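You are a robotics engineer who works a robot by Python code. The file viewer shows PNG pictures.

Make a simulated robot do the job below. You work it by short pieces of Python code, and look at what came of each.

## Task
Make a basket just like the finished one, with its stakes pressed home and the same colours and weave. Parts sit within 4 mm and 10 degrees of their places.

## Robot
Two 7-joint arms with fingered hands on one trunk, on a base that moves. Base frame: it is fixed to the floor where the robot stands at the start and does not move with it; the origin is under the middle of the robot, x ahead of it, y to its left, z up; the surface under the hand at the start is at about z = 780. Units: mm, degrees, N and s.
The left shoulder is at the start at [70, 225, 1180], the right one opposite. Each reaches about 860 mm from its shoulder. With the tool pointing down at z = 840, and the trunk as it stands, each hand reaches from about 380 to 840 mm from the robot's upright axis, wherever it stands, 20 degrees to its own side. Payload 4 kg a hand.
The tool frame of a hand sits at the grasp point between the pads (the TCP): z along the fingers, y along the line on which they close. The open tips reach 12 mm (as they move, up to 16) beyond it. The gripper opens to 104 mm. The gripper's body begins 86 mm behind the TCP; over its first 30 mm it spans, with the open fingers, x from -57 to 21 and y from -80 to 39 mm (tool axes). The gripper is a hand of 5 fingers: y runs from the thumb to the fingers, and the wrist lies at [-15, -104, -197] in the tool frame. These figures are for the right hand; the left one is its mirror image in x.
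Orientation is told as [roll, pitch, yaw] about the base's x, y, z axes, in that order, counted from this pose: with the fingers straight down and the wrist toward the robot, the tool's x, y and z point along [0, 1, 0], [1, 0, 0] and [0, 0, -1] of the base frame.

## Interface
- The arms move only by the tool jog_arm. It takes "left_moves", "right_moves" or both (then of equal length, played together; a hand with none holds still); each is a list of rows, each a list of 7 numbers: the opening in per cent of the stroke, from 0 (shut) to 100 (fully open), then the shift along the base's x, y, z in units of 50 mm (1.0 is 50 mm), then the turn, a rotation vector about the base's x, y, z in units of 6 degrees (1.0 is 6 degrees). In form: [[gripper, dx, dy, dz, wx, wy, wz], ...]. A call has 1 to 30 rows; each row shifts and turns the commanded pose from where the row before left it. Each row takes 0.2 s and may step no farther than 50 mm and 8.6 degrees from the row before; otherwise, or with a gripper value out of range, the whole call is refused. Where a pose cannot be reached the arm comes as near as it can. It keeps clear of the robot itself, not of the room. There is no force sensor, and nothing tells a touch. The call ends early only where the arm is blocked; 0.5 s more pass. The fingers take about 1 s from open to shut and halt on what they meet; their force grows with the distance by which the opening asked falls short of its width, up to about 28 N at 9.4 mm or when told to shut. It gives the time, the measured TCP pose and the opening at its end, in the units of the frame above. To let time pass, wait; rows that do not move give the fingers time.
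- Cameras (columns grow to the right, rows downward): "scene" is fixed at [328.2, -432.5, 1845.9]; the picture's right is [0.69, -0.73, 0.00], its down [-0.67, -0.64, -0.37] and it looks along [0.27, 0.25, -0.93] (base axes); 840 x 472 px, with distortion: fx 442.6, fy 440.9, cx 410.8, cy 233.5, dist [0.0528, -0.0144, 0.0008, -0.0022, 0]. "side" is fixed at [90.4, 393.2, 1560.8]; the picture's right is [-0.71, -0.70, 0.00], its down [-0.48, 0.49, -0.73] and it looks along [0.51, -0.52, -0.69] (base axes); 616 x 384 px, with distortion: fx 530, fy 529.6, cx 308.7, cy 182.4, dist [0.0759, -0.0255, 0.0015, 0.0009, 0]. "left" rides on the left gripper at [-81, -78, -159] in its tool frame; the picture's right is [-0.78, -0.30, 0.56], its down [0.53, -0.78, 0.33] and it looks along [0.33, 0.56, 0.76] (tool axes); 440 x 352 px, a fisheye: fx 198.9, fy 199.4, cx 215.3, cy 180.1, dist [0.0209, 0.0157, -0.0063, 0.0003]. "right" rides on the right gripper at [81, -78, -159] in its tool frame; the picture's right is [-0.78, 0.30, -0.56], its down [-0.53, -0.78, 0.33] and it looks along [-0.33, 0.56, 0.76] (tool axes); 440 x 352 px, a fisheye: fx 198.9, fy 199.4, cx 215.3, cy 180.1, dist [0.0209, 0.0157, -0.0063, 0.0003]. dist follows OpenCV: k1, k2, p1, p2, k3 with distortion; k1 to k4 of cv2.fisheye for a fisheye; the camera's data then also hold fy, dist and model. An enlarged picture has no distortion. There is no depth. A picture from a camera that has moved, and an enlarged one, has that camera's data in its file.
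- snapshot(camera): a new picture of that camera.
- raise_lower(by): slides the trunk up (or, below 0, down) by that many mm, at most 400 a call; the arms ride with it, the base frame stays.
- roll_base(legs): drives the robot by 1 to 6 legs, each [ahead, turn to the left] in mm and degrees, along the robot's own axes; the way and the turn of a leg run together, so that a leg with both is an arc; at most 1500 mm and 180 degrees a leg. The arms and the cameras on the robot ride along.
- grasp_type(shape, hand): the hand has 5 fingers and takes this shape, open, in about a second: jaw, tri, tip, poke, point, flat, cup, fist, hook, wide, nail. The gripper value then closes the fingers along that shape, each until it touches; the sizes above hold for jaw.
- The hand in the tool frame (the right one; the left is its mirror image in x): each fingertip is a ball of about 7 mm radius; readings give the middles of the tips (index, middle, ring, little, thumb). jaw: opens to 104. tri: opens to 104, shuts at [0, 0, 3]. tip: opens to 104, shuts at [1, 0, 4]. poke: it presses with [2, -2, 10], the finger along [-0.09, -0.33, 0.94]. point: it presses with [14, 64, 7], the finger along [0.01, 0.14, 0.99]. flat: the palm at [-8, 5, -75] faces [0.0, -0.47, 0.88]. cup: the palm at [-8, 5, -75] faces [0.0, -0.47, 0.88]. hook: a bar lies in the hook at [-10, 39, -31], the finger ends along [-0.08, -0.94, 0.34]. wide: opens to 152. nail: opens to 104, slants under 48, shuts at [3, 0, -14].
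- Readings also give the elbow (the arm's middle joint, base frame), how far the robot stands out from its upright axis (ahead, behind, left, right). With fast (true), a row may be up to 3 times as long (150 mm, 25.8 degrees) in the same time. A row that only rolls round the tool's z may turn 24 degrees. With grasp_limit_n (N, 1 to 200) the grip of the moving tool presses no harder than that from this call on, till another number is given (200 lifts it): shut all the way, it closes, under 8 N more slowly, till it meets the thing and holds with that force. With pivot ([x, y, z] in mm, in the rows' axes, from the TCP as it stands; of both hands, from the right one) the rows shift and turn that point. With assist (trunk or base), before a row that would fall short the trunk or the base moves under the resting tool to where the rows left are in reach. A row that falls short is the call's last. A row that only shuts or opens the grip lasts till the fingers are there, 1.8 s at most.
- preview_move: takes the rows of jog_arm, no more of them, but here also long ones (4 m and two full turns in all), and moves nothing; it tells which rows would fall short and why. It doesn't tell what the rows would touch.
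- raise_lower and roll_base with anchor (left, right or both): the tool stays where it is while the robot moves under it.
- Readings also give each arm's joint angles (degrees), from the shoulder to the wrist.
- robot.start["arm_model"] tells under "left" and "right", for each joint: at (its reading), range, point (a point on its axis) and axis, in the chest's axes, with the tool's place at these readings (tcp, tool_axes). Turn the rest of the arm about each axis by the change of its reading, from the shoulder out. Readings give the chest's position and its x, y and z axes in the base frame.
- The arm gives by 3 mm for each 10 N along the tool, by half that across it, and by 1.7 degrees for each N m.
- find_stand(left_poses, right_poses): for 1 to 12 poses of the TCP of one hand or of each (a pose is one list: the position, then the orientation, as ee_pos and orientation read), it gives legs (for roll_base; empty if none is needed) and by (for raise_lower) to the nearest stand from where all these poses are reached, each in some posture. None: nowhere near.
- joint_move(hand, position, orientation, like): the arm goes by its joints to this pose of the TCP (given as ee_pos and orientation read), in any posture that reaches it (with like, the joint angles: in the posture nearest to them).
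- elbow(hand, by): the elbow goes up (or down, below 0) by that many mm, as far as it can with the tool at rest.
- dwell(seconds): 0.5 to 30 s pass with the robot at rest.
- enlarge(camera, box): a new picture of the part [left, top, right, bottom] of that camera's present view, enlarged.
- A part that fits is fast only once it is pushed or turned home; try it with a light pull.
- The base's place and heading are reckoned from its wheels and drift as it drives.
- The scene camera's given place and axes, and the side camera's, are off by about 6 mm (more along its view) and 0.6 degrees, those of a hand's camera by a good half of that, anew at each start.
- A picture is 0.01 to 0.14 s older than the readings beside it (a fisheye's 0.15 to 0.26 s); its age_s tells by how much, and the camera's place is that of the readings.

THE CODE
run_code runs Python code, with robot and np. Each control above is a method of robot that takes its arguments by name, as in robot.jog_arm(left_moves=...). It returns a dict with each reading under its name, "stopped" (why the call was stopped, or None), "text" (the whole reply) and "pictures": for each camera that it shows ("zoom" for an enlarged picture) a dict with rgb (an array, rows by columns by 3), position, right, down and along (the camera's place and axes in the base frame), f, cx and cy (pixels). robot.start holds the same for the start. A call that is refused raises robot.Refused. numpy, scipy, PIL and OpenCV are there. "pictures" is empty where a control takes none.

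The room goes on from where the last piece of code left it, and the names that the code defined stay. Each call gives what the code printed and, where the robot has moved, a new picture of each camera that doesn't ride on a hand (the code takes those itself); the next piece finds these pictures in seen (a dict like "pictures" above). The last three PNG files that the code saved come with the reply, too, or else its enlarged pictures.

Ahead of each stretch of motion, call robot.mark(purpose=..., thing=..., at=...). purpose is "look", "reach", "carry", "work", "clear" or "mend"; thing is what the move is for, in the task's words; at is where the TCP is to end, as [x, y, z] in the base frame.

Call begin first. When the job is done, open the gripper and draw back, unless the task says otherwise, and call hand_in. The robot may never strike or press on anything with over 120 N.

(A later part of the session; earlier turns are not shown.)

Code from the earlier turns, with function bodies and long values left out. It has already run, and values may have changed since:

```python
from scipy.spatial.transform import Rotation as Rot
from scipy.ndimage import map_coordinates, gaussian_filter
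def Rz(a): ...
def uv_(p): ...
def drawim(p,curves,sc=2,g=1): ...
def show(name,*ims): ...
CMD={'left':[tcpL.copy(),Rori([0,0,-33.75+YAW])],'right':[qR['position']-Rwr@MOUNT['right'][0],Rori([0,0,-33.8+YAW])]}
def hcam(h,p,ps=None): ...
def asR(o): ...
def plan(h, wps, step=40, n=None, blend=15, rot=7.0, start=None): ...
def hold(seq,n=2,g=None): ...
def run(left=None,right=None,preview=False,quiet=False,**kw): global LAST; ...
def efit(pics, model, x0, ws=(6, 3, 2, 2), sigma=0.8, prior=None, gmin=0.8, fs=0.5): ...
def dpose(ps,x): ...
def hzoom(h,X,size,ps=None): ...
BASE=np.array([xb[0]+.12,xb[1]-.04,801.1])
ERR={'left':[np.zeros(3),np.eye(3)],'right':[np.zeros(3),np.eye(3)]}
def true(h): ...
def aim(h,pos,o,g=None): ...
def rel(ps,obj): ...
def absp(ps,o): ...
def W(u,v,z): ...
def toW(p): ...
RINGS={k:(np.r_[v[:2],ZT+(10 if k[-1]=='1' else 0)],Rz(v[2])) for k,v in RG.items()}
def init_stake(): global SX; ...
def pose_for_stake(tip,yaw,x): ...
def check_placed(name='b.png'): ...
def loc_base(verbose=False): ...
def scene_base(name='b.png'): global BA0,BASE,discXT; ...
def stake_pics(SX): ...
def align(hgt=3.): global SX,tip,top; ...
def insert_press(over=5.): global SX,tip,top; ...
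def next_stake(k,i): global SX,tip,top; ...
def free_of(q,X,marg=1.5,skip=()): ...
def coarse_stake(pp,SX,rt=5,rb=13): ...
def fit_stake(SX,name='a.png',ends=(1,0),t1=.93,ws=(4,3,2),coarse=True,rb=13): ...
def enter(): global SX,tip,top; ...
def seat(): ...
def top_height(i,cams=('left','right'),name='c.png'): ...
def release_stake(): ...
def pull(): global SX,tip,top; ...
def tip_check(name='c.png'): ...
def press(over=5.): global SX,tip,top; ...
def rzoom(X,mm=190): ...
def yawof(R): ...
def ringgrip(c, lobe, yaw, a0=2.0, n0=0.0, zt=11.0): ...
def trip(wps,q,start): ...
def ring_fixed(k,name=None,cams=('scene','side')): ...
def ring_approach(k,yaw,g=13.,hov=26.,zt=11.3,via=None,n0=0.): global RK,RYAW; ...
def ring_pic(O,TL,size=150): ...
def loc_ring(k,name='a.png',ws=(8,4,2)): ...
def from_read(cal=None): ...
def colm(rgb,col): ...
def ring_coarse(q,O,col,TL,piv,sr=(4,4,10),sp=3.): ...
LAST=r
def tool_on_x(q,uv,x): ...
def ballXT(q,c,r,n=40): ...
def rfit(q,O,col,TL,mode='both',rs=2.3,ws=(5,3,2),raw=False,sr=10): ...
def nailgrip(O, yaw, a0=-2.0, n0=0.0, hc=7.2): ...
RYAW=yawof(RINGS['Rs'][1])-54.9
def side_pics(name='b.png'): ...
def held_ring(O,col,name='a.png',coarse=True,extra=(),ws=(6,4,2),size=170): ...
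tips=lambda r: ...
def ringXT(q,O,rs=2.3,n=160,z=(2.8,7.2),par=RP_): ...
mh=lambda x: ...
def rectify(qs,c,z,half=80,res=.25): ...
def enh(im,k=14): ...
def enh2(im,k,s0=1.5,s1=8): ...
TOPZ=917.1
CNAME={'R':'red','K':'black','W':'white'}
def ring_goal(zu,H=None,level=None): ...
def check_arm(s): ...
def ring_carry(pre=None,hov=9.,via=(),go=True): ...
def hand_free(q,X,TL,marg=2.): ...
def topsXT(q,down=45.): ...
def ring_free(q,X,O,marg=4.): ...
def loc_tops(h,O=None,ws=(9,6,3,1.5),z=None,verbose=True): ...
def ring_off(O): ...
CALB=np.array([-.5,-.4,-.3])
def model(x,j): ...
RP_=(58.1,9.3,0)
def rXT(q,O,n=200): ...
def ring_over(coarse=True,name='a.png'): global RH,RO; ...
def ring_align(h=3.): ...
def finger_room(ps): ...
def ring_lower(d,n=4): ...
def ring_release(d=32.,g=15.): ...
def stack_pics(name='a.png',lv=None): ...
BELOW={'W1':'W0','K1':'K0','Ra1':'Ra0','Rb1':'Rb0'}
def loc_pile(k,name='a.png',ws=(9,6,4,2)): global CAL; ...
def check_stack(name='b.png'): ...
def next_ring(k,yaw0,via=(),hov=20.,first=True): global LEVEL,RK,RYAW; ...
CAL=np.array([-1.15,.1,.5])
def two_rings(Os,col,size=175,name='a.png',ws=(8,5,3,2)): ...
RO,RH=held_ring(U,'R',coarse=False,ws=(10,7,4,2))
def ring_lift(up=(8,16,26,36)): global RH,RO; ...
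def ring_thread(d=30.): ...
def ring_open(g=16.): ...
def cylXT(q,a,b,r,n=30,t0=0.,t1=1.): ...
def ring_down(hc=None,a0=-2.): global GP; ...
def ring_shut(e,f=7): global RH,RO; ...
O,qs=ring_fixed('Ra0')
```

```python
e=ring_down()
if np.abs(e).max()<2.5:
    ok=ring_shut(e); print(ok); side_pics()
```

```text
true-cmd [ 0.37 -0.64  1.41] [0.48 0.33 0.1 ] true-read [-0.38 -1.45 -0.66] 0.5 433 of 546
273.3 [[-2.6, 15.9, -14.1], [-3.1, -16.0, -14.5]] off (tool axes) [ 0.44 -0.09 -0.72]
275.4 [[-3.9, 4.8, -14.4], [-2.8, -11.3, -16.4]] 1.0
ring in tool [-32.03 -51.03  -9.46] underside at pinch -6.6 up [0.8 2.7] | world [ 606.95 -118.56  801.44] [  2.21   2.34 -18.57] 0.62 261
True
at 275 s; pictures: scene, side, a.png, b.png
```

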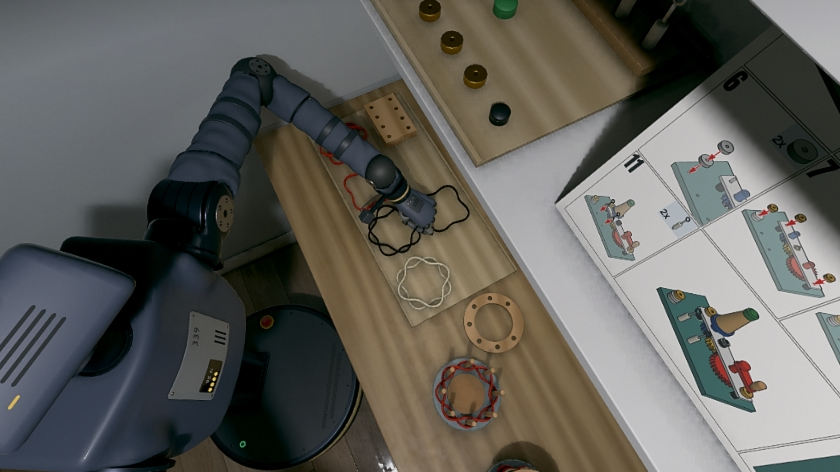

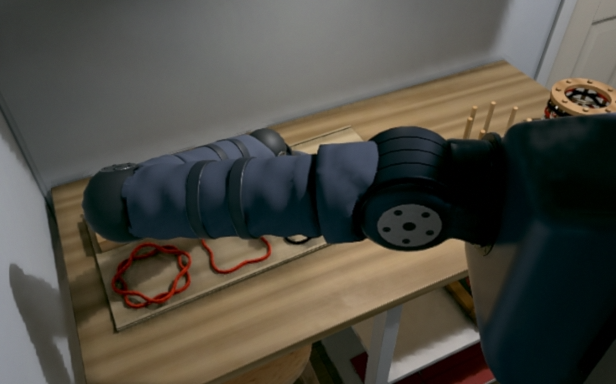

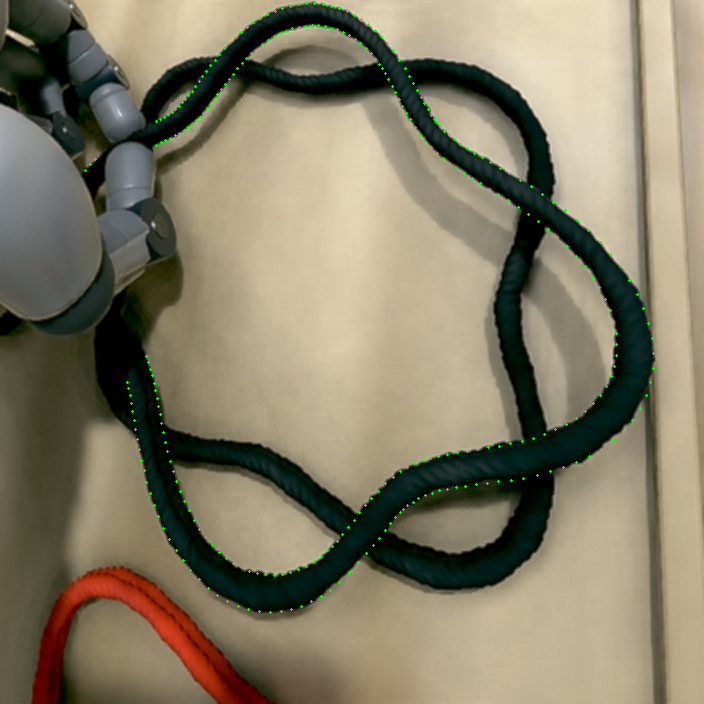

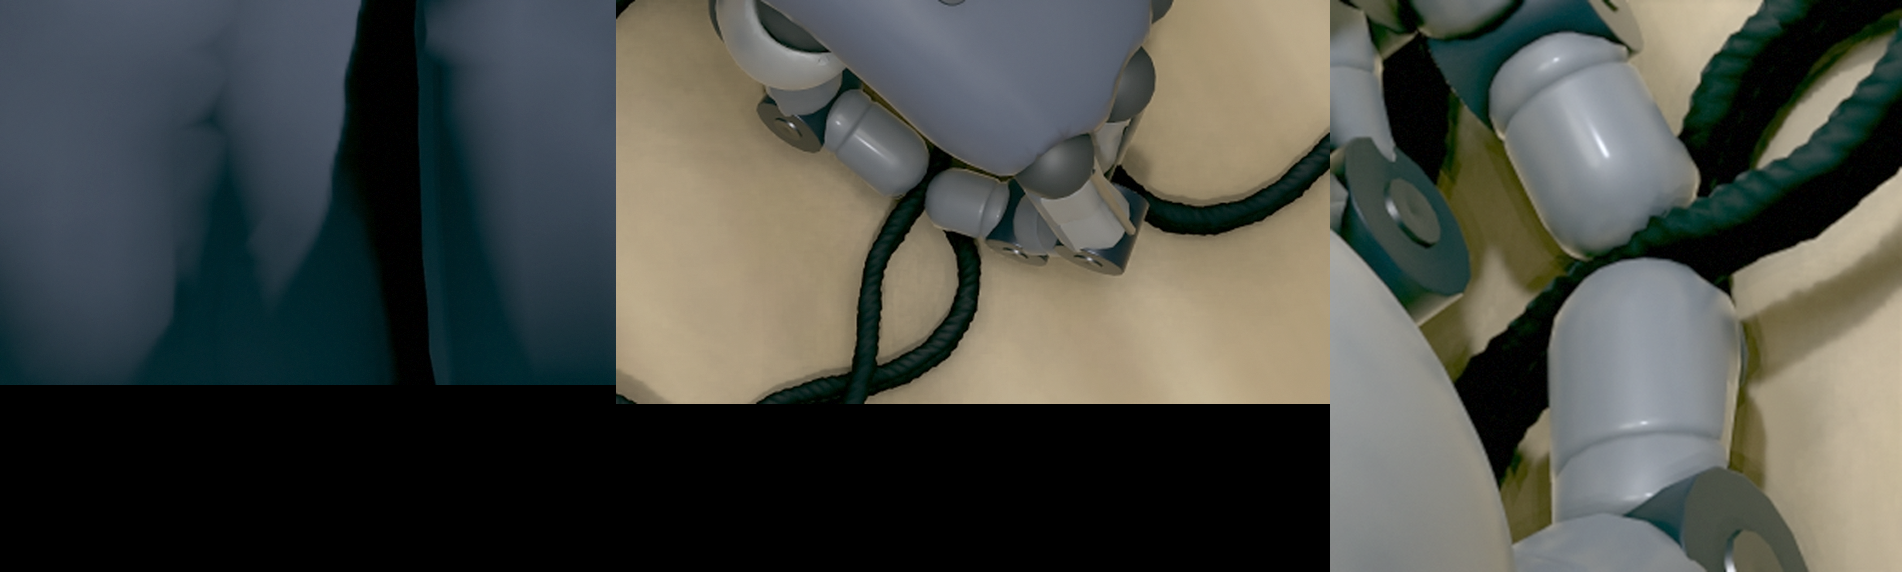

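```python
EB=[np.array([.8,-.9,.9]),np.eye(3)]
ring_lift()
if np.abs(np.degrees(RH[1][:2,2])).max()<10 and RH[0][2]<0: ring_carry(); ring_over(name='b.png')
```

```text
276.6 [[-3.9, 4.8, -14.4], [-2.5, -11.1, -15.0]] 0.7
ring in tool [-31.11 -51.47  -9.18] underside at pinch -6.0 up [-0.3  3.7] | world [ 608.24 -119.1   836.07] [  3.27   1.56 -19.69] 0.64 280
rows 14 elbow u max 390 z min 1001 q4 max 118 q6 min -76 end [ 58.  11. -50.  77.  52. -69.  -3.]
lowest near the stakes 8.099999999988654
280.1 [[-4.1, 4.9, -12.9], [-2.2, -10.8, -15.6]] 0.8
left err [-1.1  -1.41  1.44] [-0.02  0.32 -0.04] 0.35 144 of 183
right err [-0.25  0.5  -1.27] [-0.01 -0.08 -0.02] 0.34 209 of 214
ring off [x,y,height over tops | lean x,y | turn] [-1.14 -0.53  9.31 -1.43 -0.1  -0.7 ] 0.54 823 left alone [-1.  -0.6  9.1 -1.2  0.3 -0.7] in tool [-30.4 -51.6  -8.9] [-2.   4.1]
at 280 s; pictures: scene, side, a.png, b.png
```

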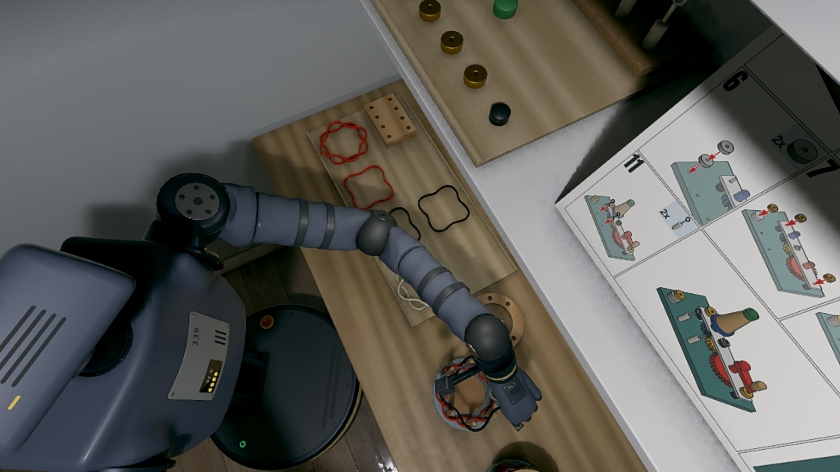

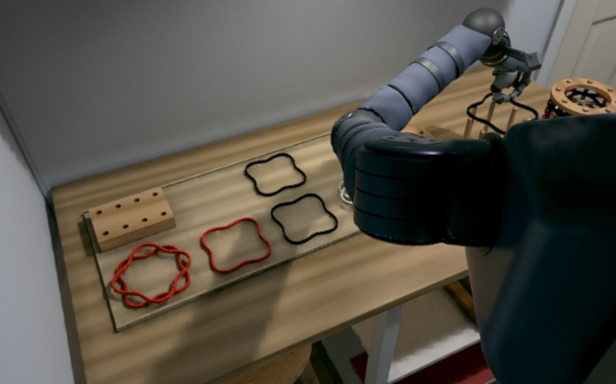

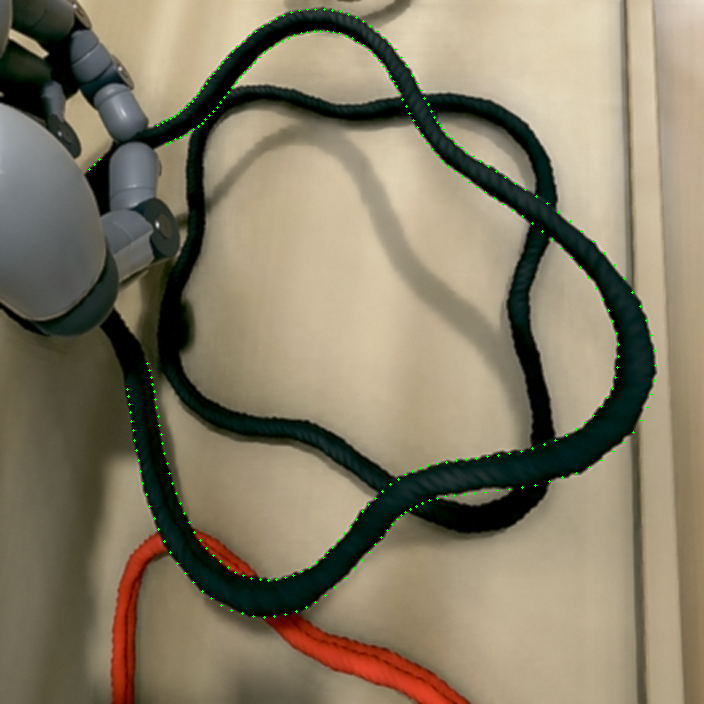

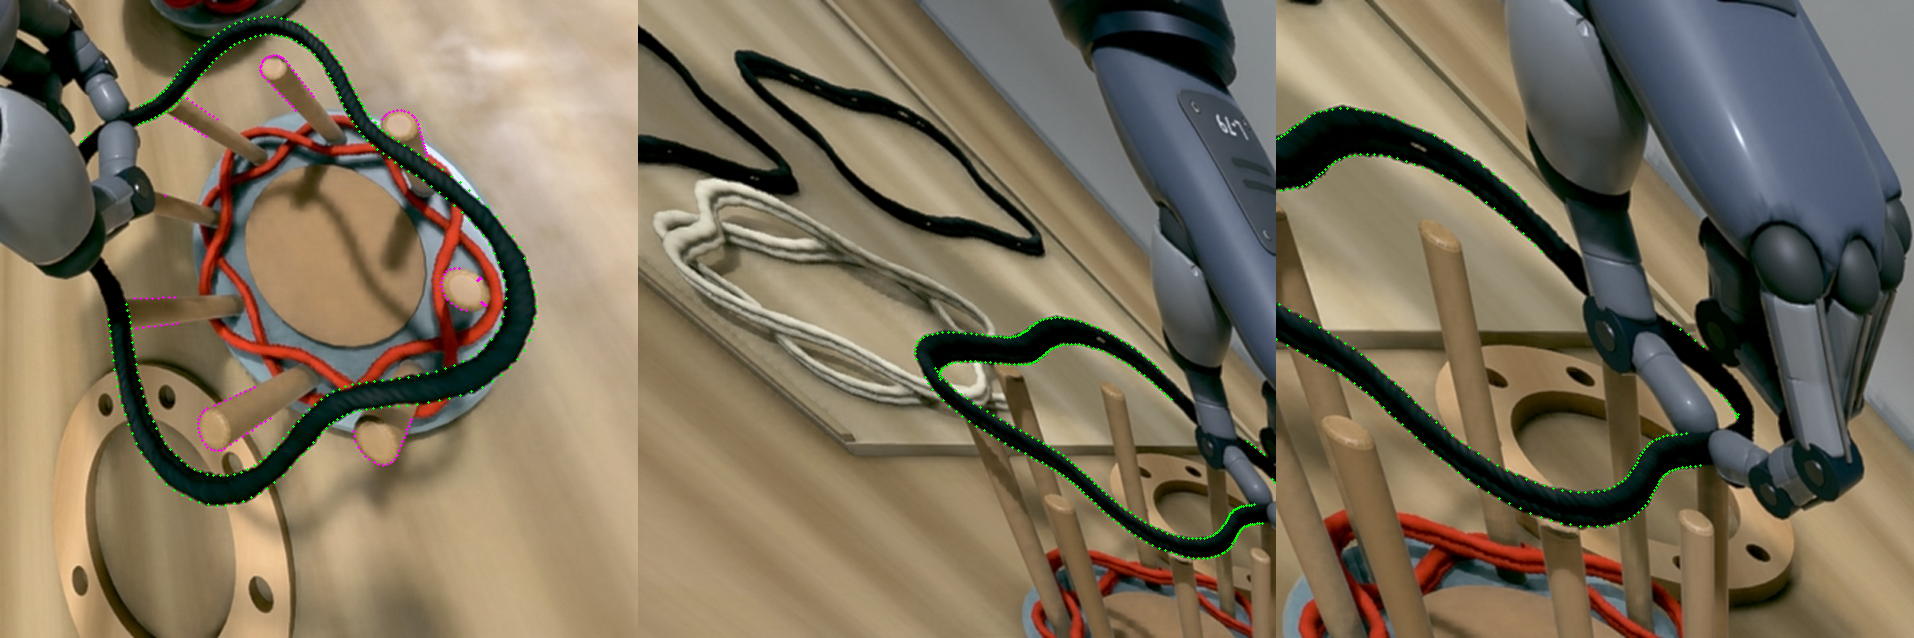

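```python
if ring_thread(): ring_open()
```

```text
left err [-0.6  -1.23  3.81] [-0.15 -0.09  0.31] 0.41 148 of 188
right err [-0.15  0.6  -1.5 ] [ 0.01 -0.06 -0.03] 0.32 189 of 198
ring off [x,y,height over tops | lean x,y | turn] [ 0.27  0.14  2.64 -0.33 -0.07  0.18] 0.55 814 left alone [ 0.3  0.   4.9 -0.2  0.4  0.4] in tool [-30.2 -51.9  -6.4] [-1.9  4.3]
{'thumb': 4.7, 'index': 6.4, 'middle': 11.2, 'ring': 14.9, 'little': 22.2}
282.9 [[-4.1, 4.9, -12.9], [-2.2, -10.8, -15.6]]
left err [1.05 0.37 0.45] [ 0.46 -0.14 -0.14] 0.27 171 of 196
right err [-0.23  0.5  -1.39] [-0.   -0.1  -0.01] 0.32 213 of 251
ring off [x,y,height over tops | lean x,y | turn] [  0.42   0.98 -30.81   0.59   0.37   1.44] 0.6 655 left alone [  0.5   1.  -30.5   0.9   0.5   1.5] in tool [-31.8 -50.7  -8.3] [-1.4  3.2]
284.4 [[-2.7, 15.8, -13.0], [-3.1, -17.2, -15.2]]
at 284 s; pictures: scene, side, a.png, b.png
```

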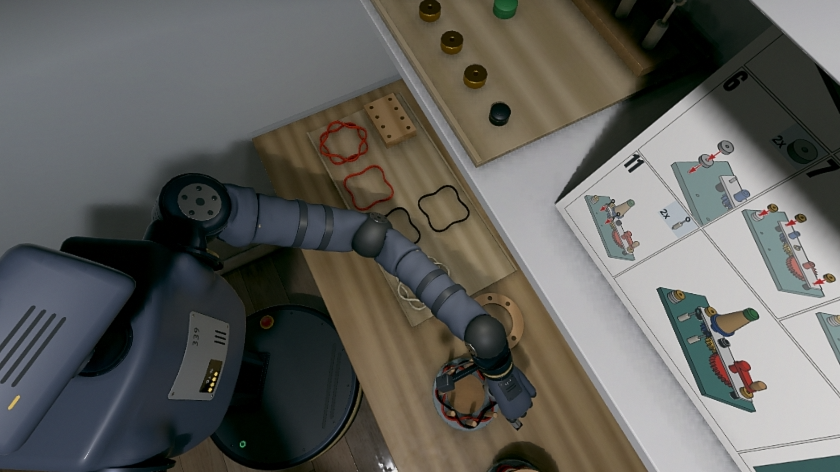

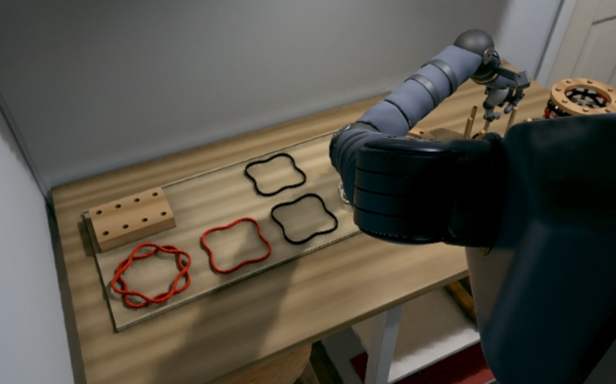

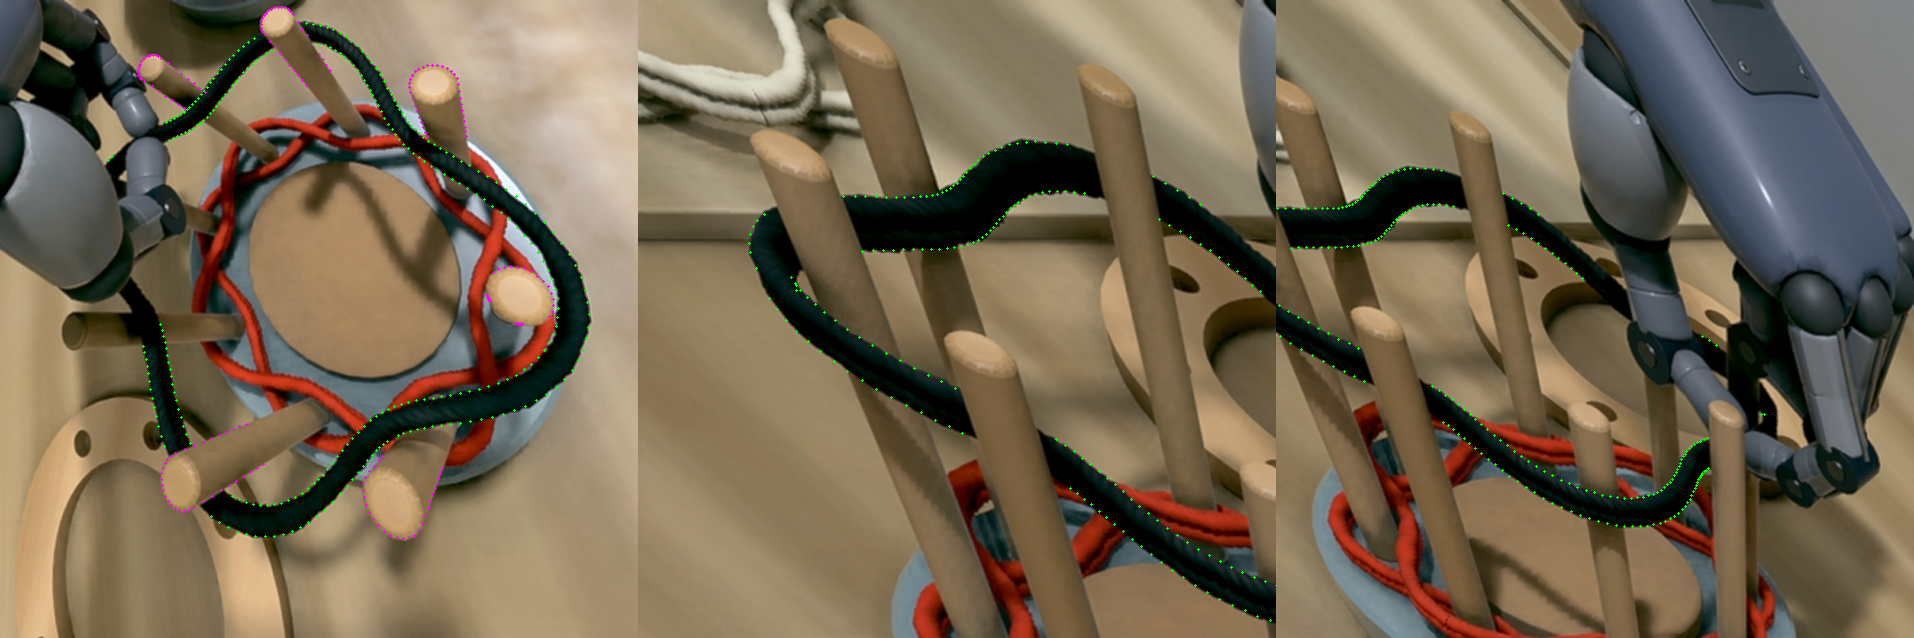

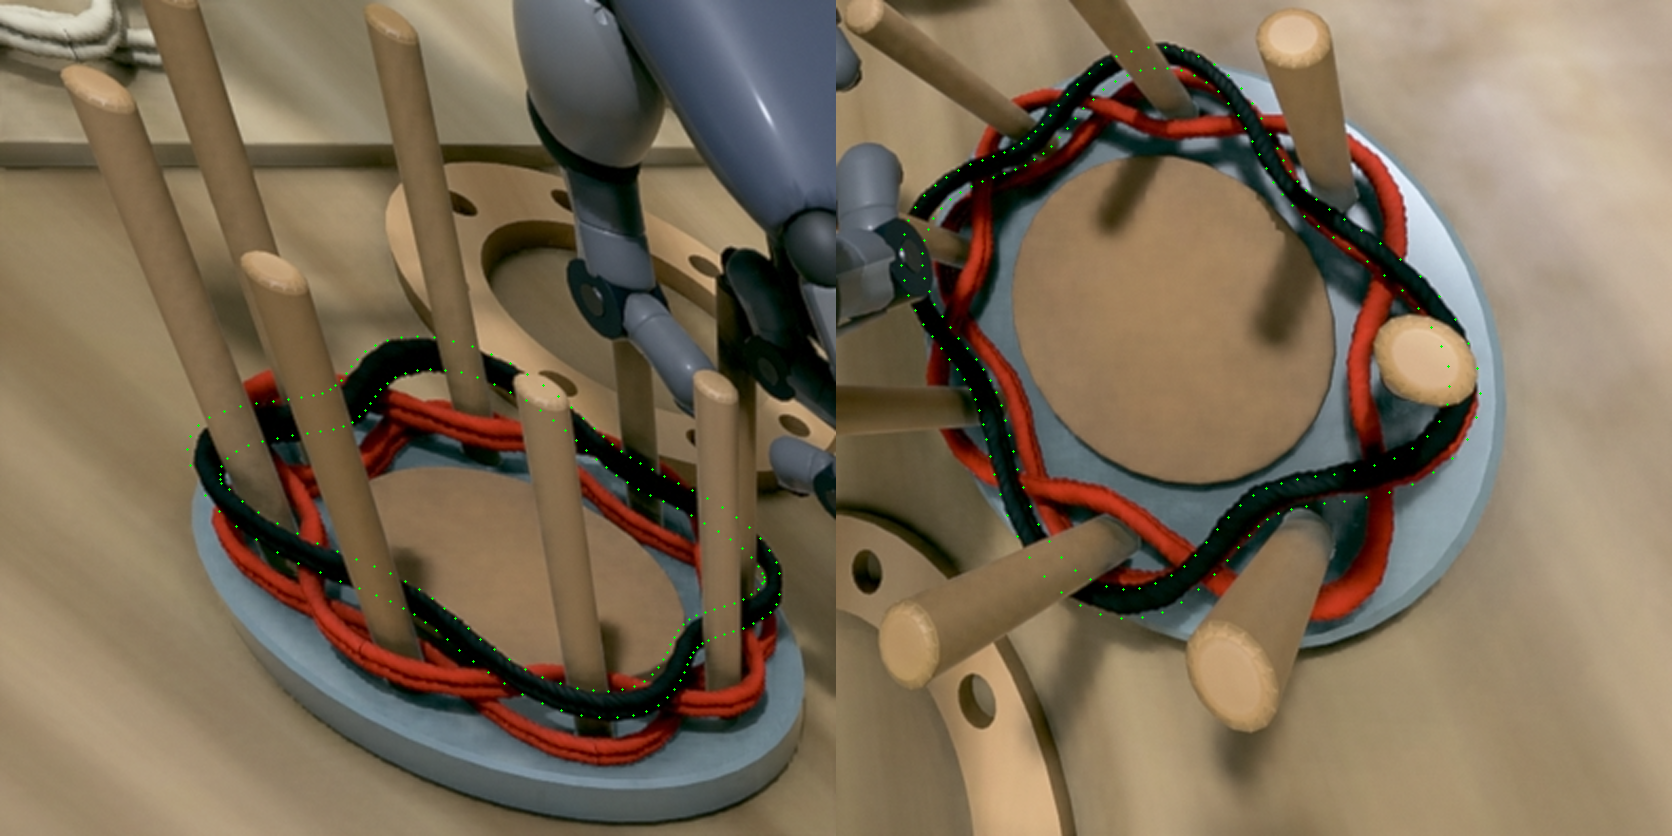

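```python
next_ring('W1',-73)
TL=true('left'); zW=ring_pic(RINGS['W1'],TL,165); f=gaussian_filter(np.asarray(zW['rgb'],float),(.8,.8,0)); r_,g_,b_=f[...,0],f[...,1],f[...,2]
vis=lambda a,lo,hi:(np.clip((a-lo)/(hi-lo),0,1)*255).astype(np.uint8)[...,None].repeat(3,2)
show('c.png',np.asarray(zW['rgb']),vis(g_/(r_+1),.85,1.05),vis(b_/(r_+1),.6,1.),vis((g_+b_)/2-.8*r_,0,40))
```

```text
rows 14 elbow u max 278 z min 984 q4 max 112 q6 min -75 end [ 23.  50. -35. 109.  44. -61.  17.]
288.3 yaw -73.06003649226464 [[-2.7, 15.8, -13.0], [-3.1, -17.2, -15.2]] elbow [276.52 498.49] [24.2, 50.4, -36.1, 108.7, 45.0, -60.7, 16.4]
base moved [-0.04 -0.02 -0.02] 0.3 153
disc off [-1.68  1.27] 0.5 98
tops off [[0.1, 0.1], [-0.1, 0.0], [-0.7, 0.0], [-0.7, 0.1], [0.1, -0.1], [-0.0, 0.0], [-0.1, -0.1], [-0.1, 0.1]]
ring 3 off its place [ 0.  -1.2 -0.2 -0.  -0.1  0.6] 0.45 571
true-cmd [-0.21 -1.05 -0.18] [ 0.14  0.58 -0.26] true-read [-1.89 -0.31 -0.26] 0.53 457 of 570
at 288 s; pictures: scene, side, b.png, a.png, c.png
```

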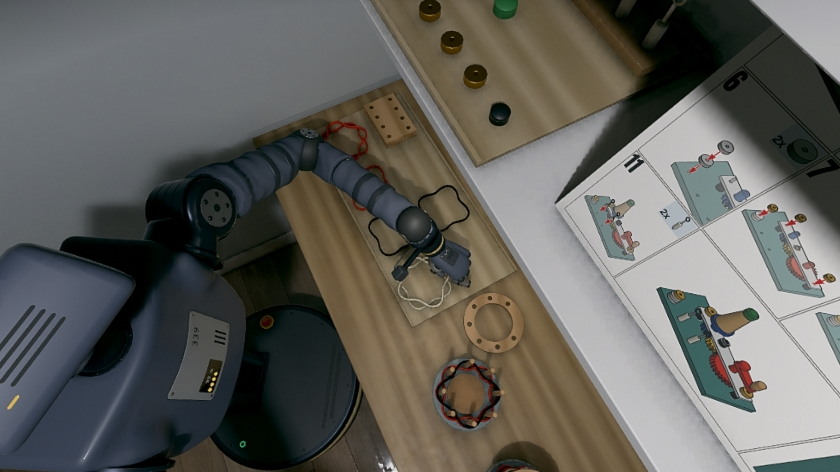

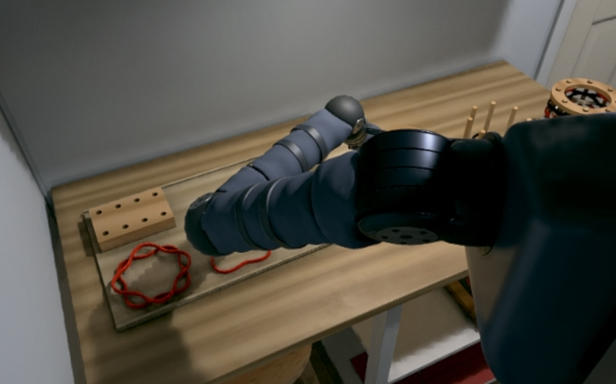

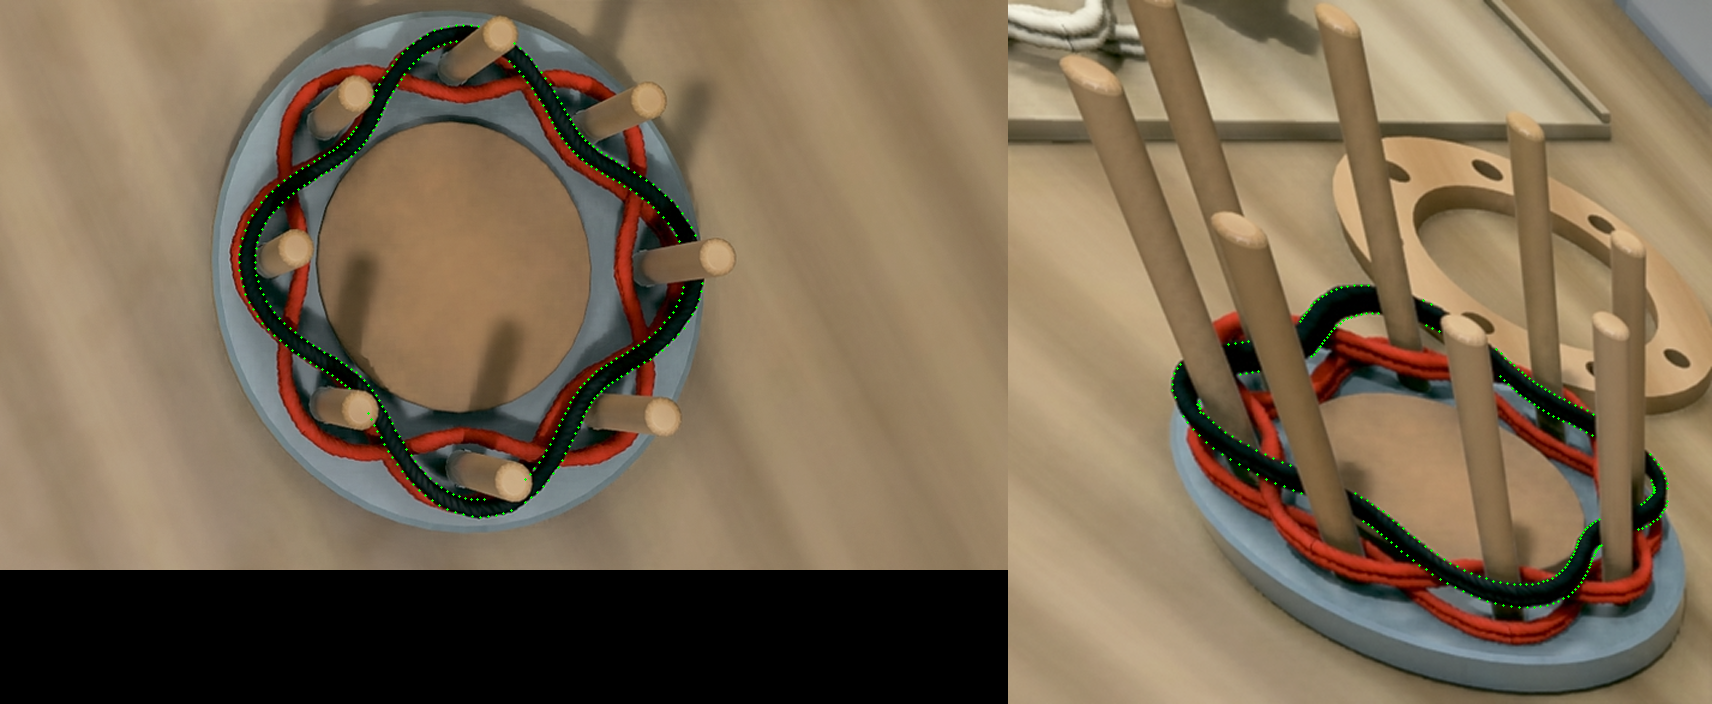

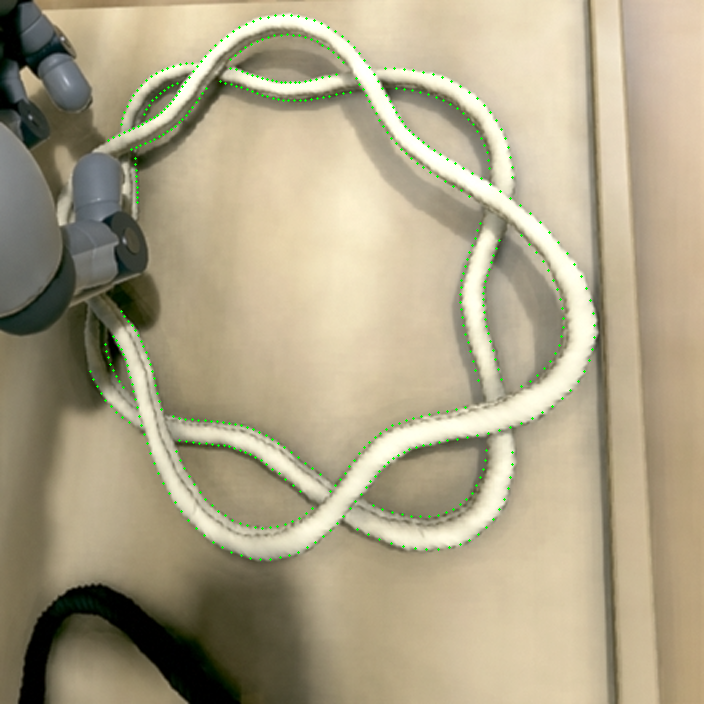

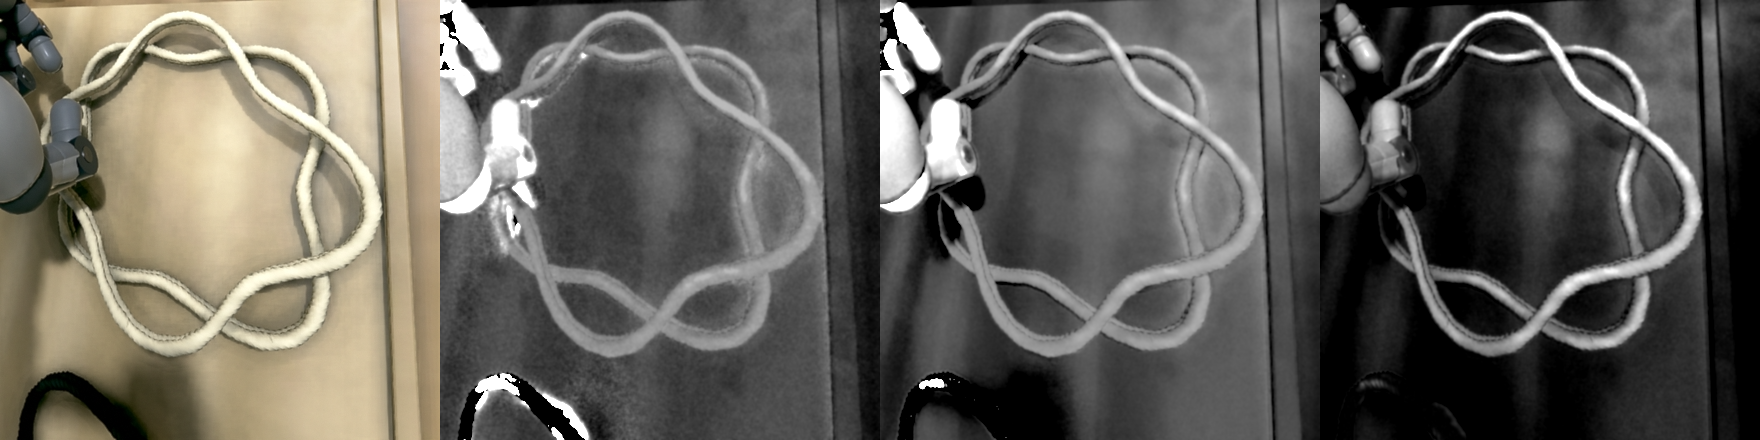

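```python
def maskpic(p,col):
    q=dict(p); f=np.asarray(p['rgb'],float); r,g,b=f[...,0],f[...,1],f[...,2]
    if col=='R': m=np.clip(((r-g)/(r+g+10)-.2)/.35,0,1)
    elif col=='K': m=np.clip((75-r)/60,0,1)
    elif WMODE==0: return q
    else: m=np.clip(((g+4)/(r+4)-.84)/.17,0,1)
    q['rgb']=np.repeat((m*100)[...,None],3,2); return q
def colm(rgb,col):
    f=np.asarray(rgb,float); r,g,b=f[...,0],f[...,1],f[...,2]
    if col=='R': return np.clip(((r-g)/(r+g+10)-.2)/.35,0,1)
    if col=='K': return np.clip((70-r)/50,0,1)
    s=(g+b)/2-.8*r; return np.clip((s-8)/20,0,1)*(b<r*1.0)*(g>110)
for WMODE in (0,1,0,1): loc_pile('W1',name='a.png')
```

```text
true-cmd [-0.26 -1.14 -0.1 ] [ 0.12  0.6  -0.33] true-read [-1.94 -0.4  -0.19] 0.49 427 of 561
true-cmd [-0.05 -1.32 -0.68] [ 0.62  0.36 -0.18] true-read [-1.73 -0.58 -0.76] 0.47 463 of 562
true-cmd [-0.25 -1.14 -0.07] [ 0.15  0.57 -0.31] true-read [-1.93 -0.4  -0.16] 0.5 431 of 561
true-cmd [-0.05 -1.37 -0.77] [ 0.6   0.48 -0.27] true-read [-1.73 -0.63 -0.85] 0.47 450 of 562
at 288 s; pictures: a.png
```

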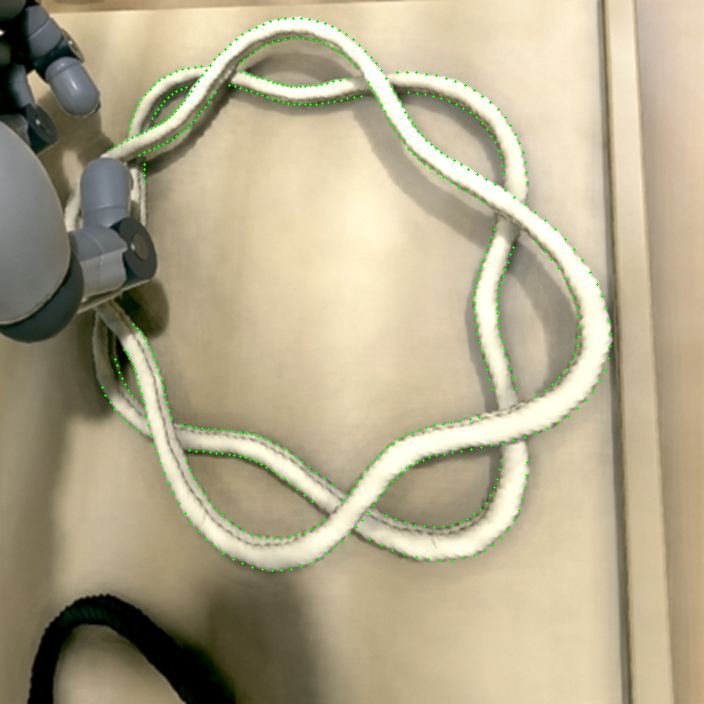

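```python
WMODE=0; loc_pile('W1',name=None); e=ring_down()
if np.abs(e).max()<2.5:
    ok=ring_shut(e); print(ok); side_pics()
```

```text
true-cmd [-0.25 -1.15 -0.11] [ 0.13  0.62 -0.33] true-read [-1.93 -0.41 -0.19] 0.5 432 of 561
true-cmd [ 0.48 -1.23  0.69] [ 0.43  0.68 -0.26] true-read [-1.01  0.13 -0.14] 0.57 427 of 548
289.6 [[-2.7, 15.8, -13.0], [-3.1, -17.2, -15.2]] off (tool axes) [ 1.36  0.89 -1.14]
292.3 [[-3.7, 10.1, -13.8], [-2.8, -6.1, -15.1]] 1.5
ring in tool [-32.91 -50.14  -8.8 ] underside at pinch -15.3 up [ 0.8 -7.9] | world [ 558.16 -267.49  800.5 ] [ -6.63  -3.86 -19.1 ] 0.71 170
True
at 292 s; pictures: scene, side, a.png, b.png
```

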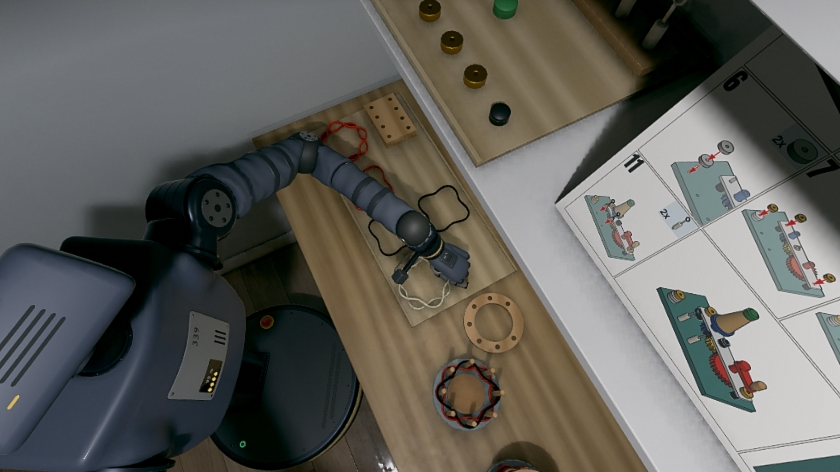

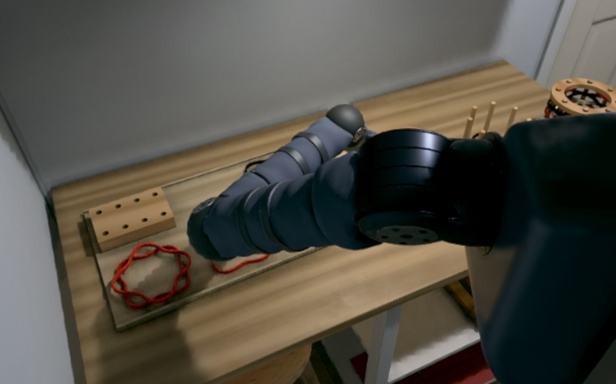

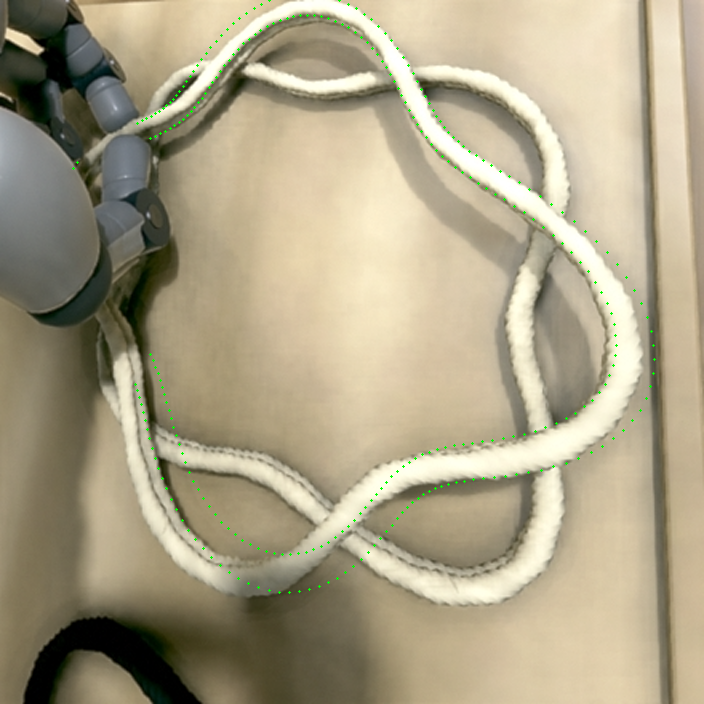

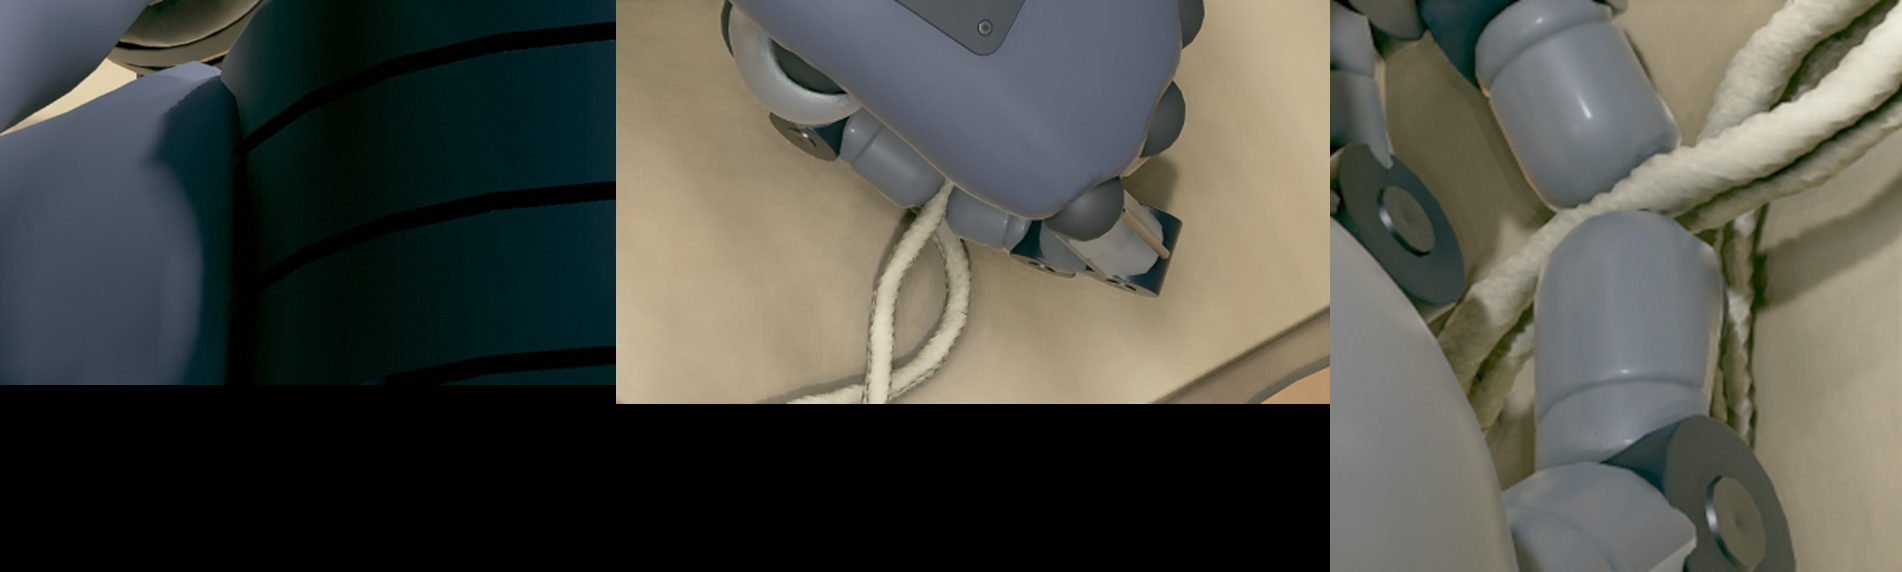

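```python
def topXT(q,O,n=200): return ringXT(q,O,2.15,n,z=(7.15,7.15),par=RP_)
def usual():
    ft=np.array(LAST['left_fingertips']); ym=(ft[0][1]+ft[4][1])/2
    R=Rot.from_euler('xyz',[3,1.5,0],degrees=True).as_matrix()@asR(0).T@Rz(54.); return np.array([-31.2,-48.6+ym,-9.]),R
def held_ring(O,col,name='a.png',coarse=True,ws=(6,4,2),size=175,quiet=False):
    TL=true('left'); z=ring_pic(O,TL,size); q=hcam('left',z,TL)
    if coarse: O=ring_coarse(q,O,col,TL,TL[0]+TL[1]@[0,0,-12])
    XT=topXT if col=='W' else rXT; m=maskpic(q,col); ok=hand_free(q,XT(q,O)[0],TL)
    def model(x,j): X,T=XT(q,dpose(O,x)); return q,X[ok],T[ok]
    x,e,n=efit([m],model,np.zeros(6),ws,prior=lambda x:np.r_[x[:3]/10,x[3:]/10]*.5,gmin=2 if col!='W' else .8); O1=dpose(O,x)
    H=rel(TL,O1); up=H[1][:,2]; pz=H[0][2]-((np.array([-2.6,-.6])-H[0][:2])@up[:2])/up[2]
    print('ring in tool',H[0],'underside at pinch %.1f'%pz,'up',np.degrees(up[:2]).round(1),'| world',O1[0],Rot.from_matrix(O1[1]).as_euler('xyz',degrees=True),e,n,'of',ok.sum())
    if name: show(name,drawim(q,[model(x,0)[1]],1.6,.9))
    return O1,H
H0=usual(); print(np.degrees(H0[1][:2,2]))
RO,RH=held_ring(absp(true('left'),H0),'W')
```

```text
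[-1.5  3. ]
ring in tool [-32.17 -47.82 -11.71] underside at pinch -9.3 up [-1.2  3.6] | world [ 559.54 -269.5   803.39] [  3.84   1.47 -21.44] 0.79 279 of 308
at 292 s; pictures: a.png
```

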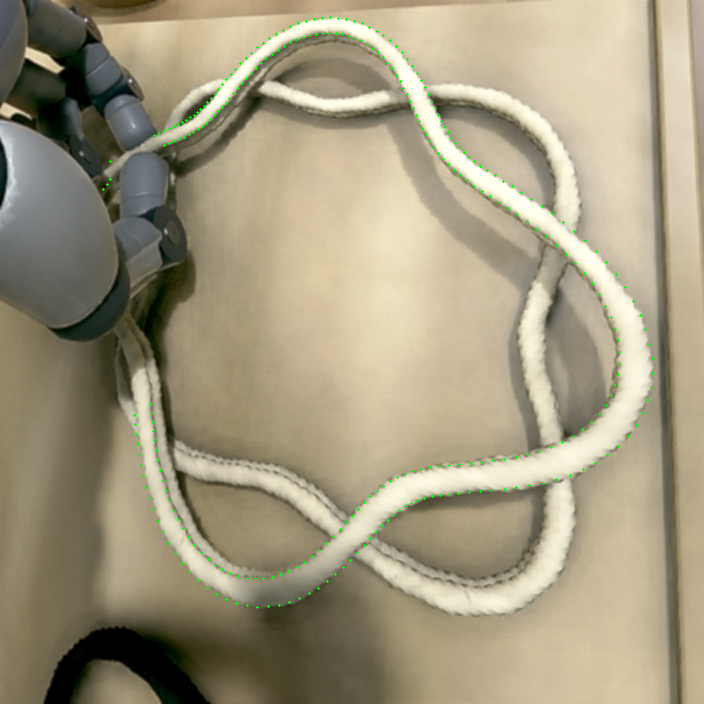

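```python
def ring_shut(e,f=7):
    global RO,RH
    p0,R0_=CMD['left']; p1=p0-np.clip(e,-3,3)*[.7,.7,.9]
    r=run(([(p1,R0_,16.)] if np.abs(e).max()>.7 else [])+[(p1,R0_,0.)]*3,quiet=True,grasp_limit_n=f); assert not r['stopped']
    print(r['time'],tips(r),r['left_width'])
    ERR['left'][0]=toW(r['left_ee_pos'])+CAL-p1; RO,RH=held_ring(absp(true('left'),usual()),RK[0])
    return r['left_width']<6
def ring_over(coarse=True,name='a.png'):
    global RO,RH
    col=RK[0]; ERR['left']=[toW(LAST['left_ee_pos'])+CALB-CMD['left'][0],ERR['left'][1]]; TL=true('left'); O=absp(TL,RH)
    zL=hzoom('left',O[0]*.5+(BASE+[0,0,116])*.5,180,TL)
    if coarse: O=ring_coarse(hcam('left',zL,TL),O,col,TL,TL[0]+TL[1]@[0,0,-12],sr=(3,3,4),sp=2.)
    H=rel(TL,O); qL,XL,_=loc_tops('left',O,z=zL); TL=true('left'); O=absp(TL,H); loc_tops('right',O)
    qs=[qL]+[hcam('right',rzoom(O[0]+d,150),true('right')) for d in ([-25,25,0],[25,-25,0])]
    XT=lambda j:topXT if (col=='W' and j==0) else rXT
    ms=[maskpic(p,col) for p in qs]; oks=[hand_free(p,XT(j)(p,O)[0],TL) for j,p in enumerate(qs)]
    oks=[ok&free_of(p,rXT(p,O)[0],1.) for ok,p in zip(oks,qs)] if O[0][2]<TOPZ else oks
    def model(x,j): X,T=XT(j)(qs[j],dpose(O,x)); return qs[j],X[oks[j]],T[oks[j]]
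    g=2 if col!='W' else .8
    x,e,n=efit(ms[:1],model,np.zeros(6),(7,4,2),prior=lambda x:x/10,gmin=g); x1=x.copy()
    x,e,n=efit(ms,model,x+[0,0,-.8 if col!='W' else -1.5,0,0,0],(8,5,3) if col!='W' else (5,4,3,2),prior=lambda x:x/10,gmin=g); RO=dpose(O,x); RH=rel(TL,RO)
    print('ring off [x,y,height over tops | lean x,y | turn]',ring_off(RO).round(2),e,n,'left alone',ring_off(dpose(O,x1)).round(1),'in tool',RH[0].round(1),np.degrees(RH[1][:2,2]).round(1))
    if name: show(name,drawim(qL,[model(x,0)[1],XL],1.45,.9),*[drawim(qs[j],[model(x,j)[1]],1.45,.9) for j in (1,2)])
ring_lift()
if np.abs(np.degrees(RH[1][:2,2])).max()<10 and RH[0][2]<0: ring_carry(hov=11); ring_over(name='b.png')
```

```text
293.6 [[-2.7, 10.3, -12.9], [-2.8, -6.1, -15.1]] 1.5
ring in tool [-32.91 -47.25 -10.41] underside at pinch -8.6 up [-3.2  4.3] | world [ 556.61 -269.82  838.28] [  5.44  -0.62 -19.74] 0.81 274 of 311
rows 10 elbow u max 273 z min 979 q4 max 115 q6 min -88 end [ 51.  11. -49.  92.  19. -85.  46.]
lowest near the stakes 10.099999996930592
296.3 [[-4.7, 9.6, -14.1], [-2.8, -6.1, -15.1]] 1.7
left err [-0.79  0.25  1.49] [ 0.08 -0.05 -0.08] 0.27 153 of 171
right err [-0.57  0.34 -1.25] [ 0.03 -0.06 -0.04] 0.32 221 of 226
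ring off [x,y,height over tops | lean x,y | turn] [-2.17  0.01  9.25 -0.49 -0.21  0.67] 0.61 753 left alone [-2.1  0.1 10.1 -1.7 -0.4  0.8] in tool [-33.9 -46.8  -8. ] [-3.6  4.1]
at 296 s; pictures: scene, side, a.png, b.png
```

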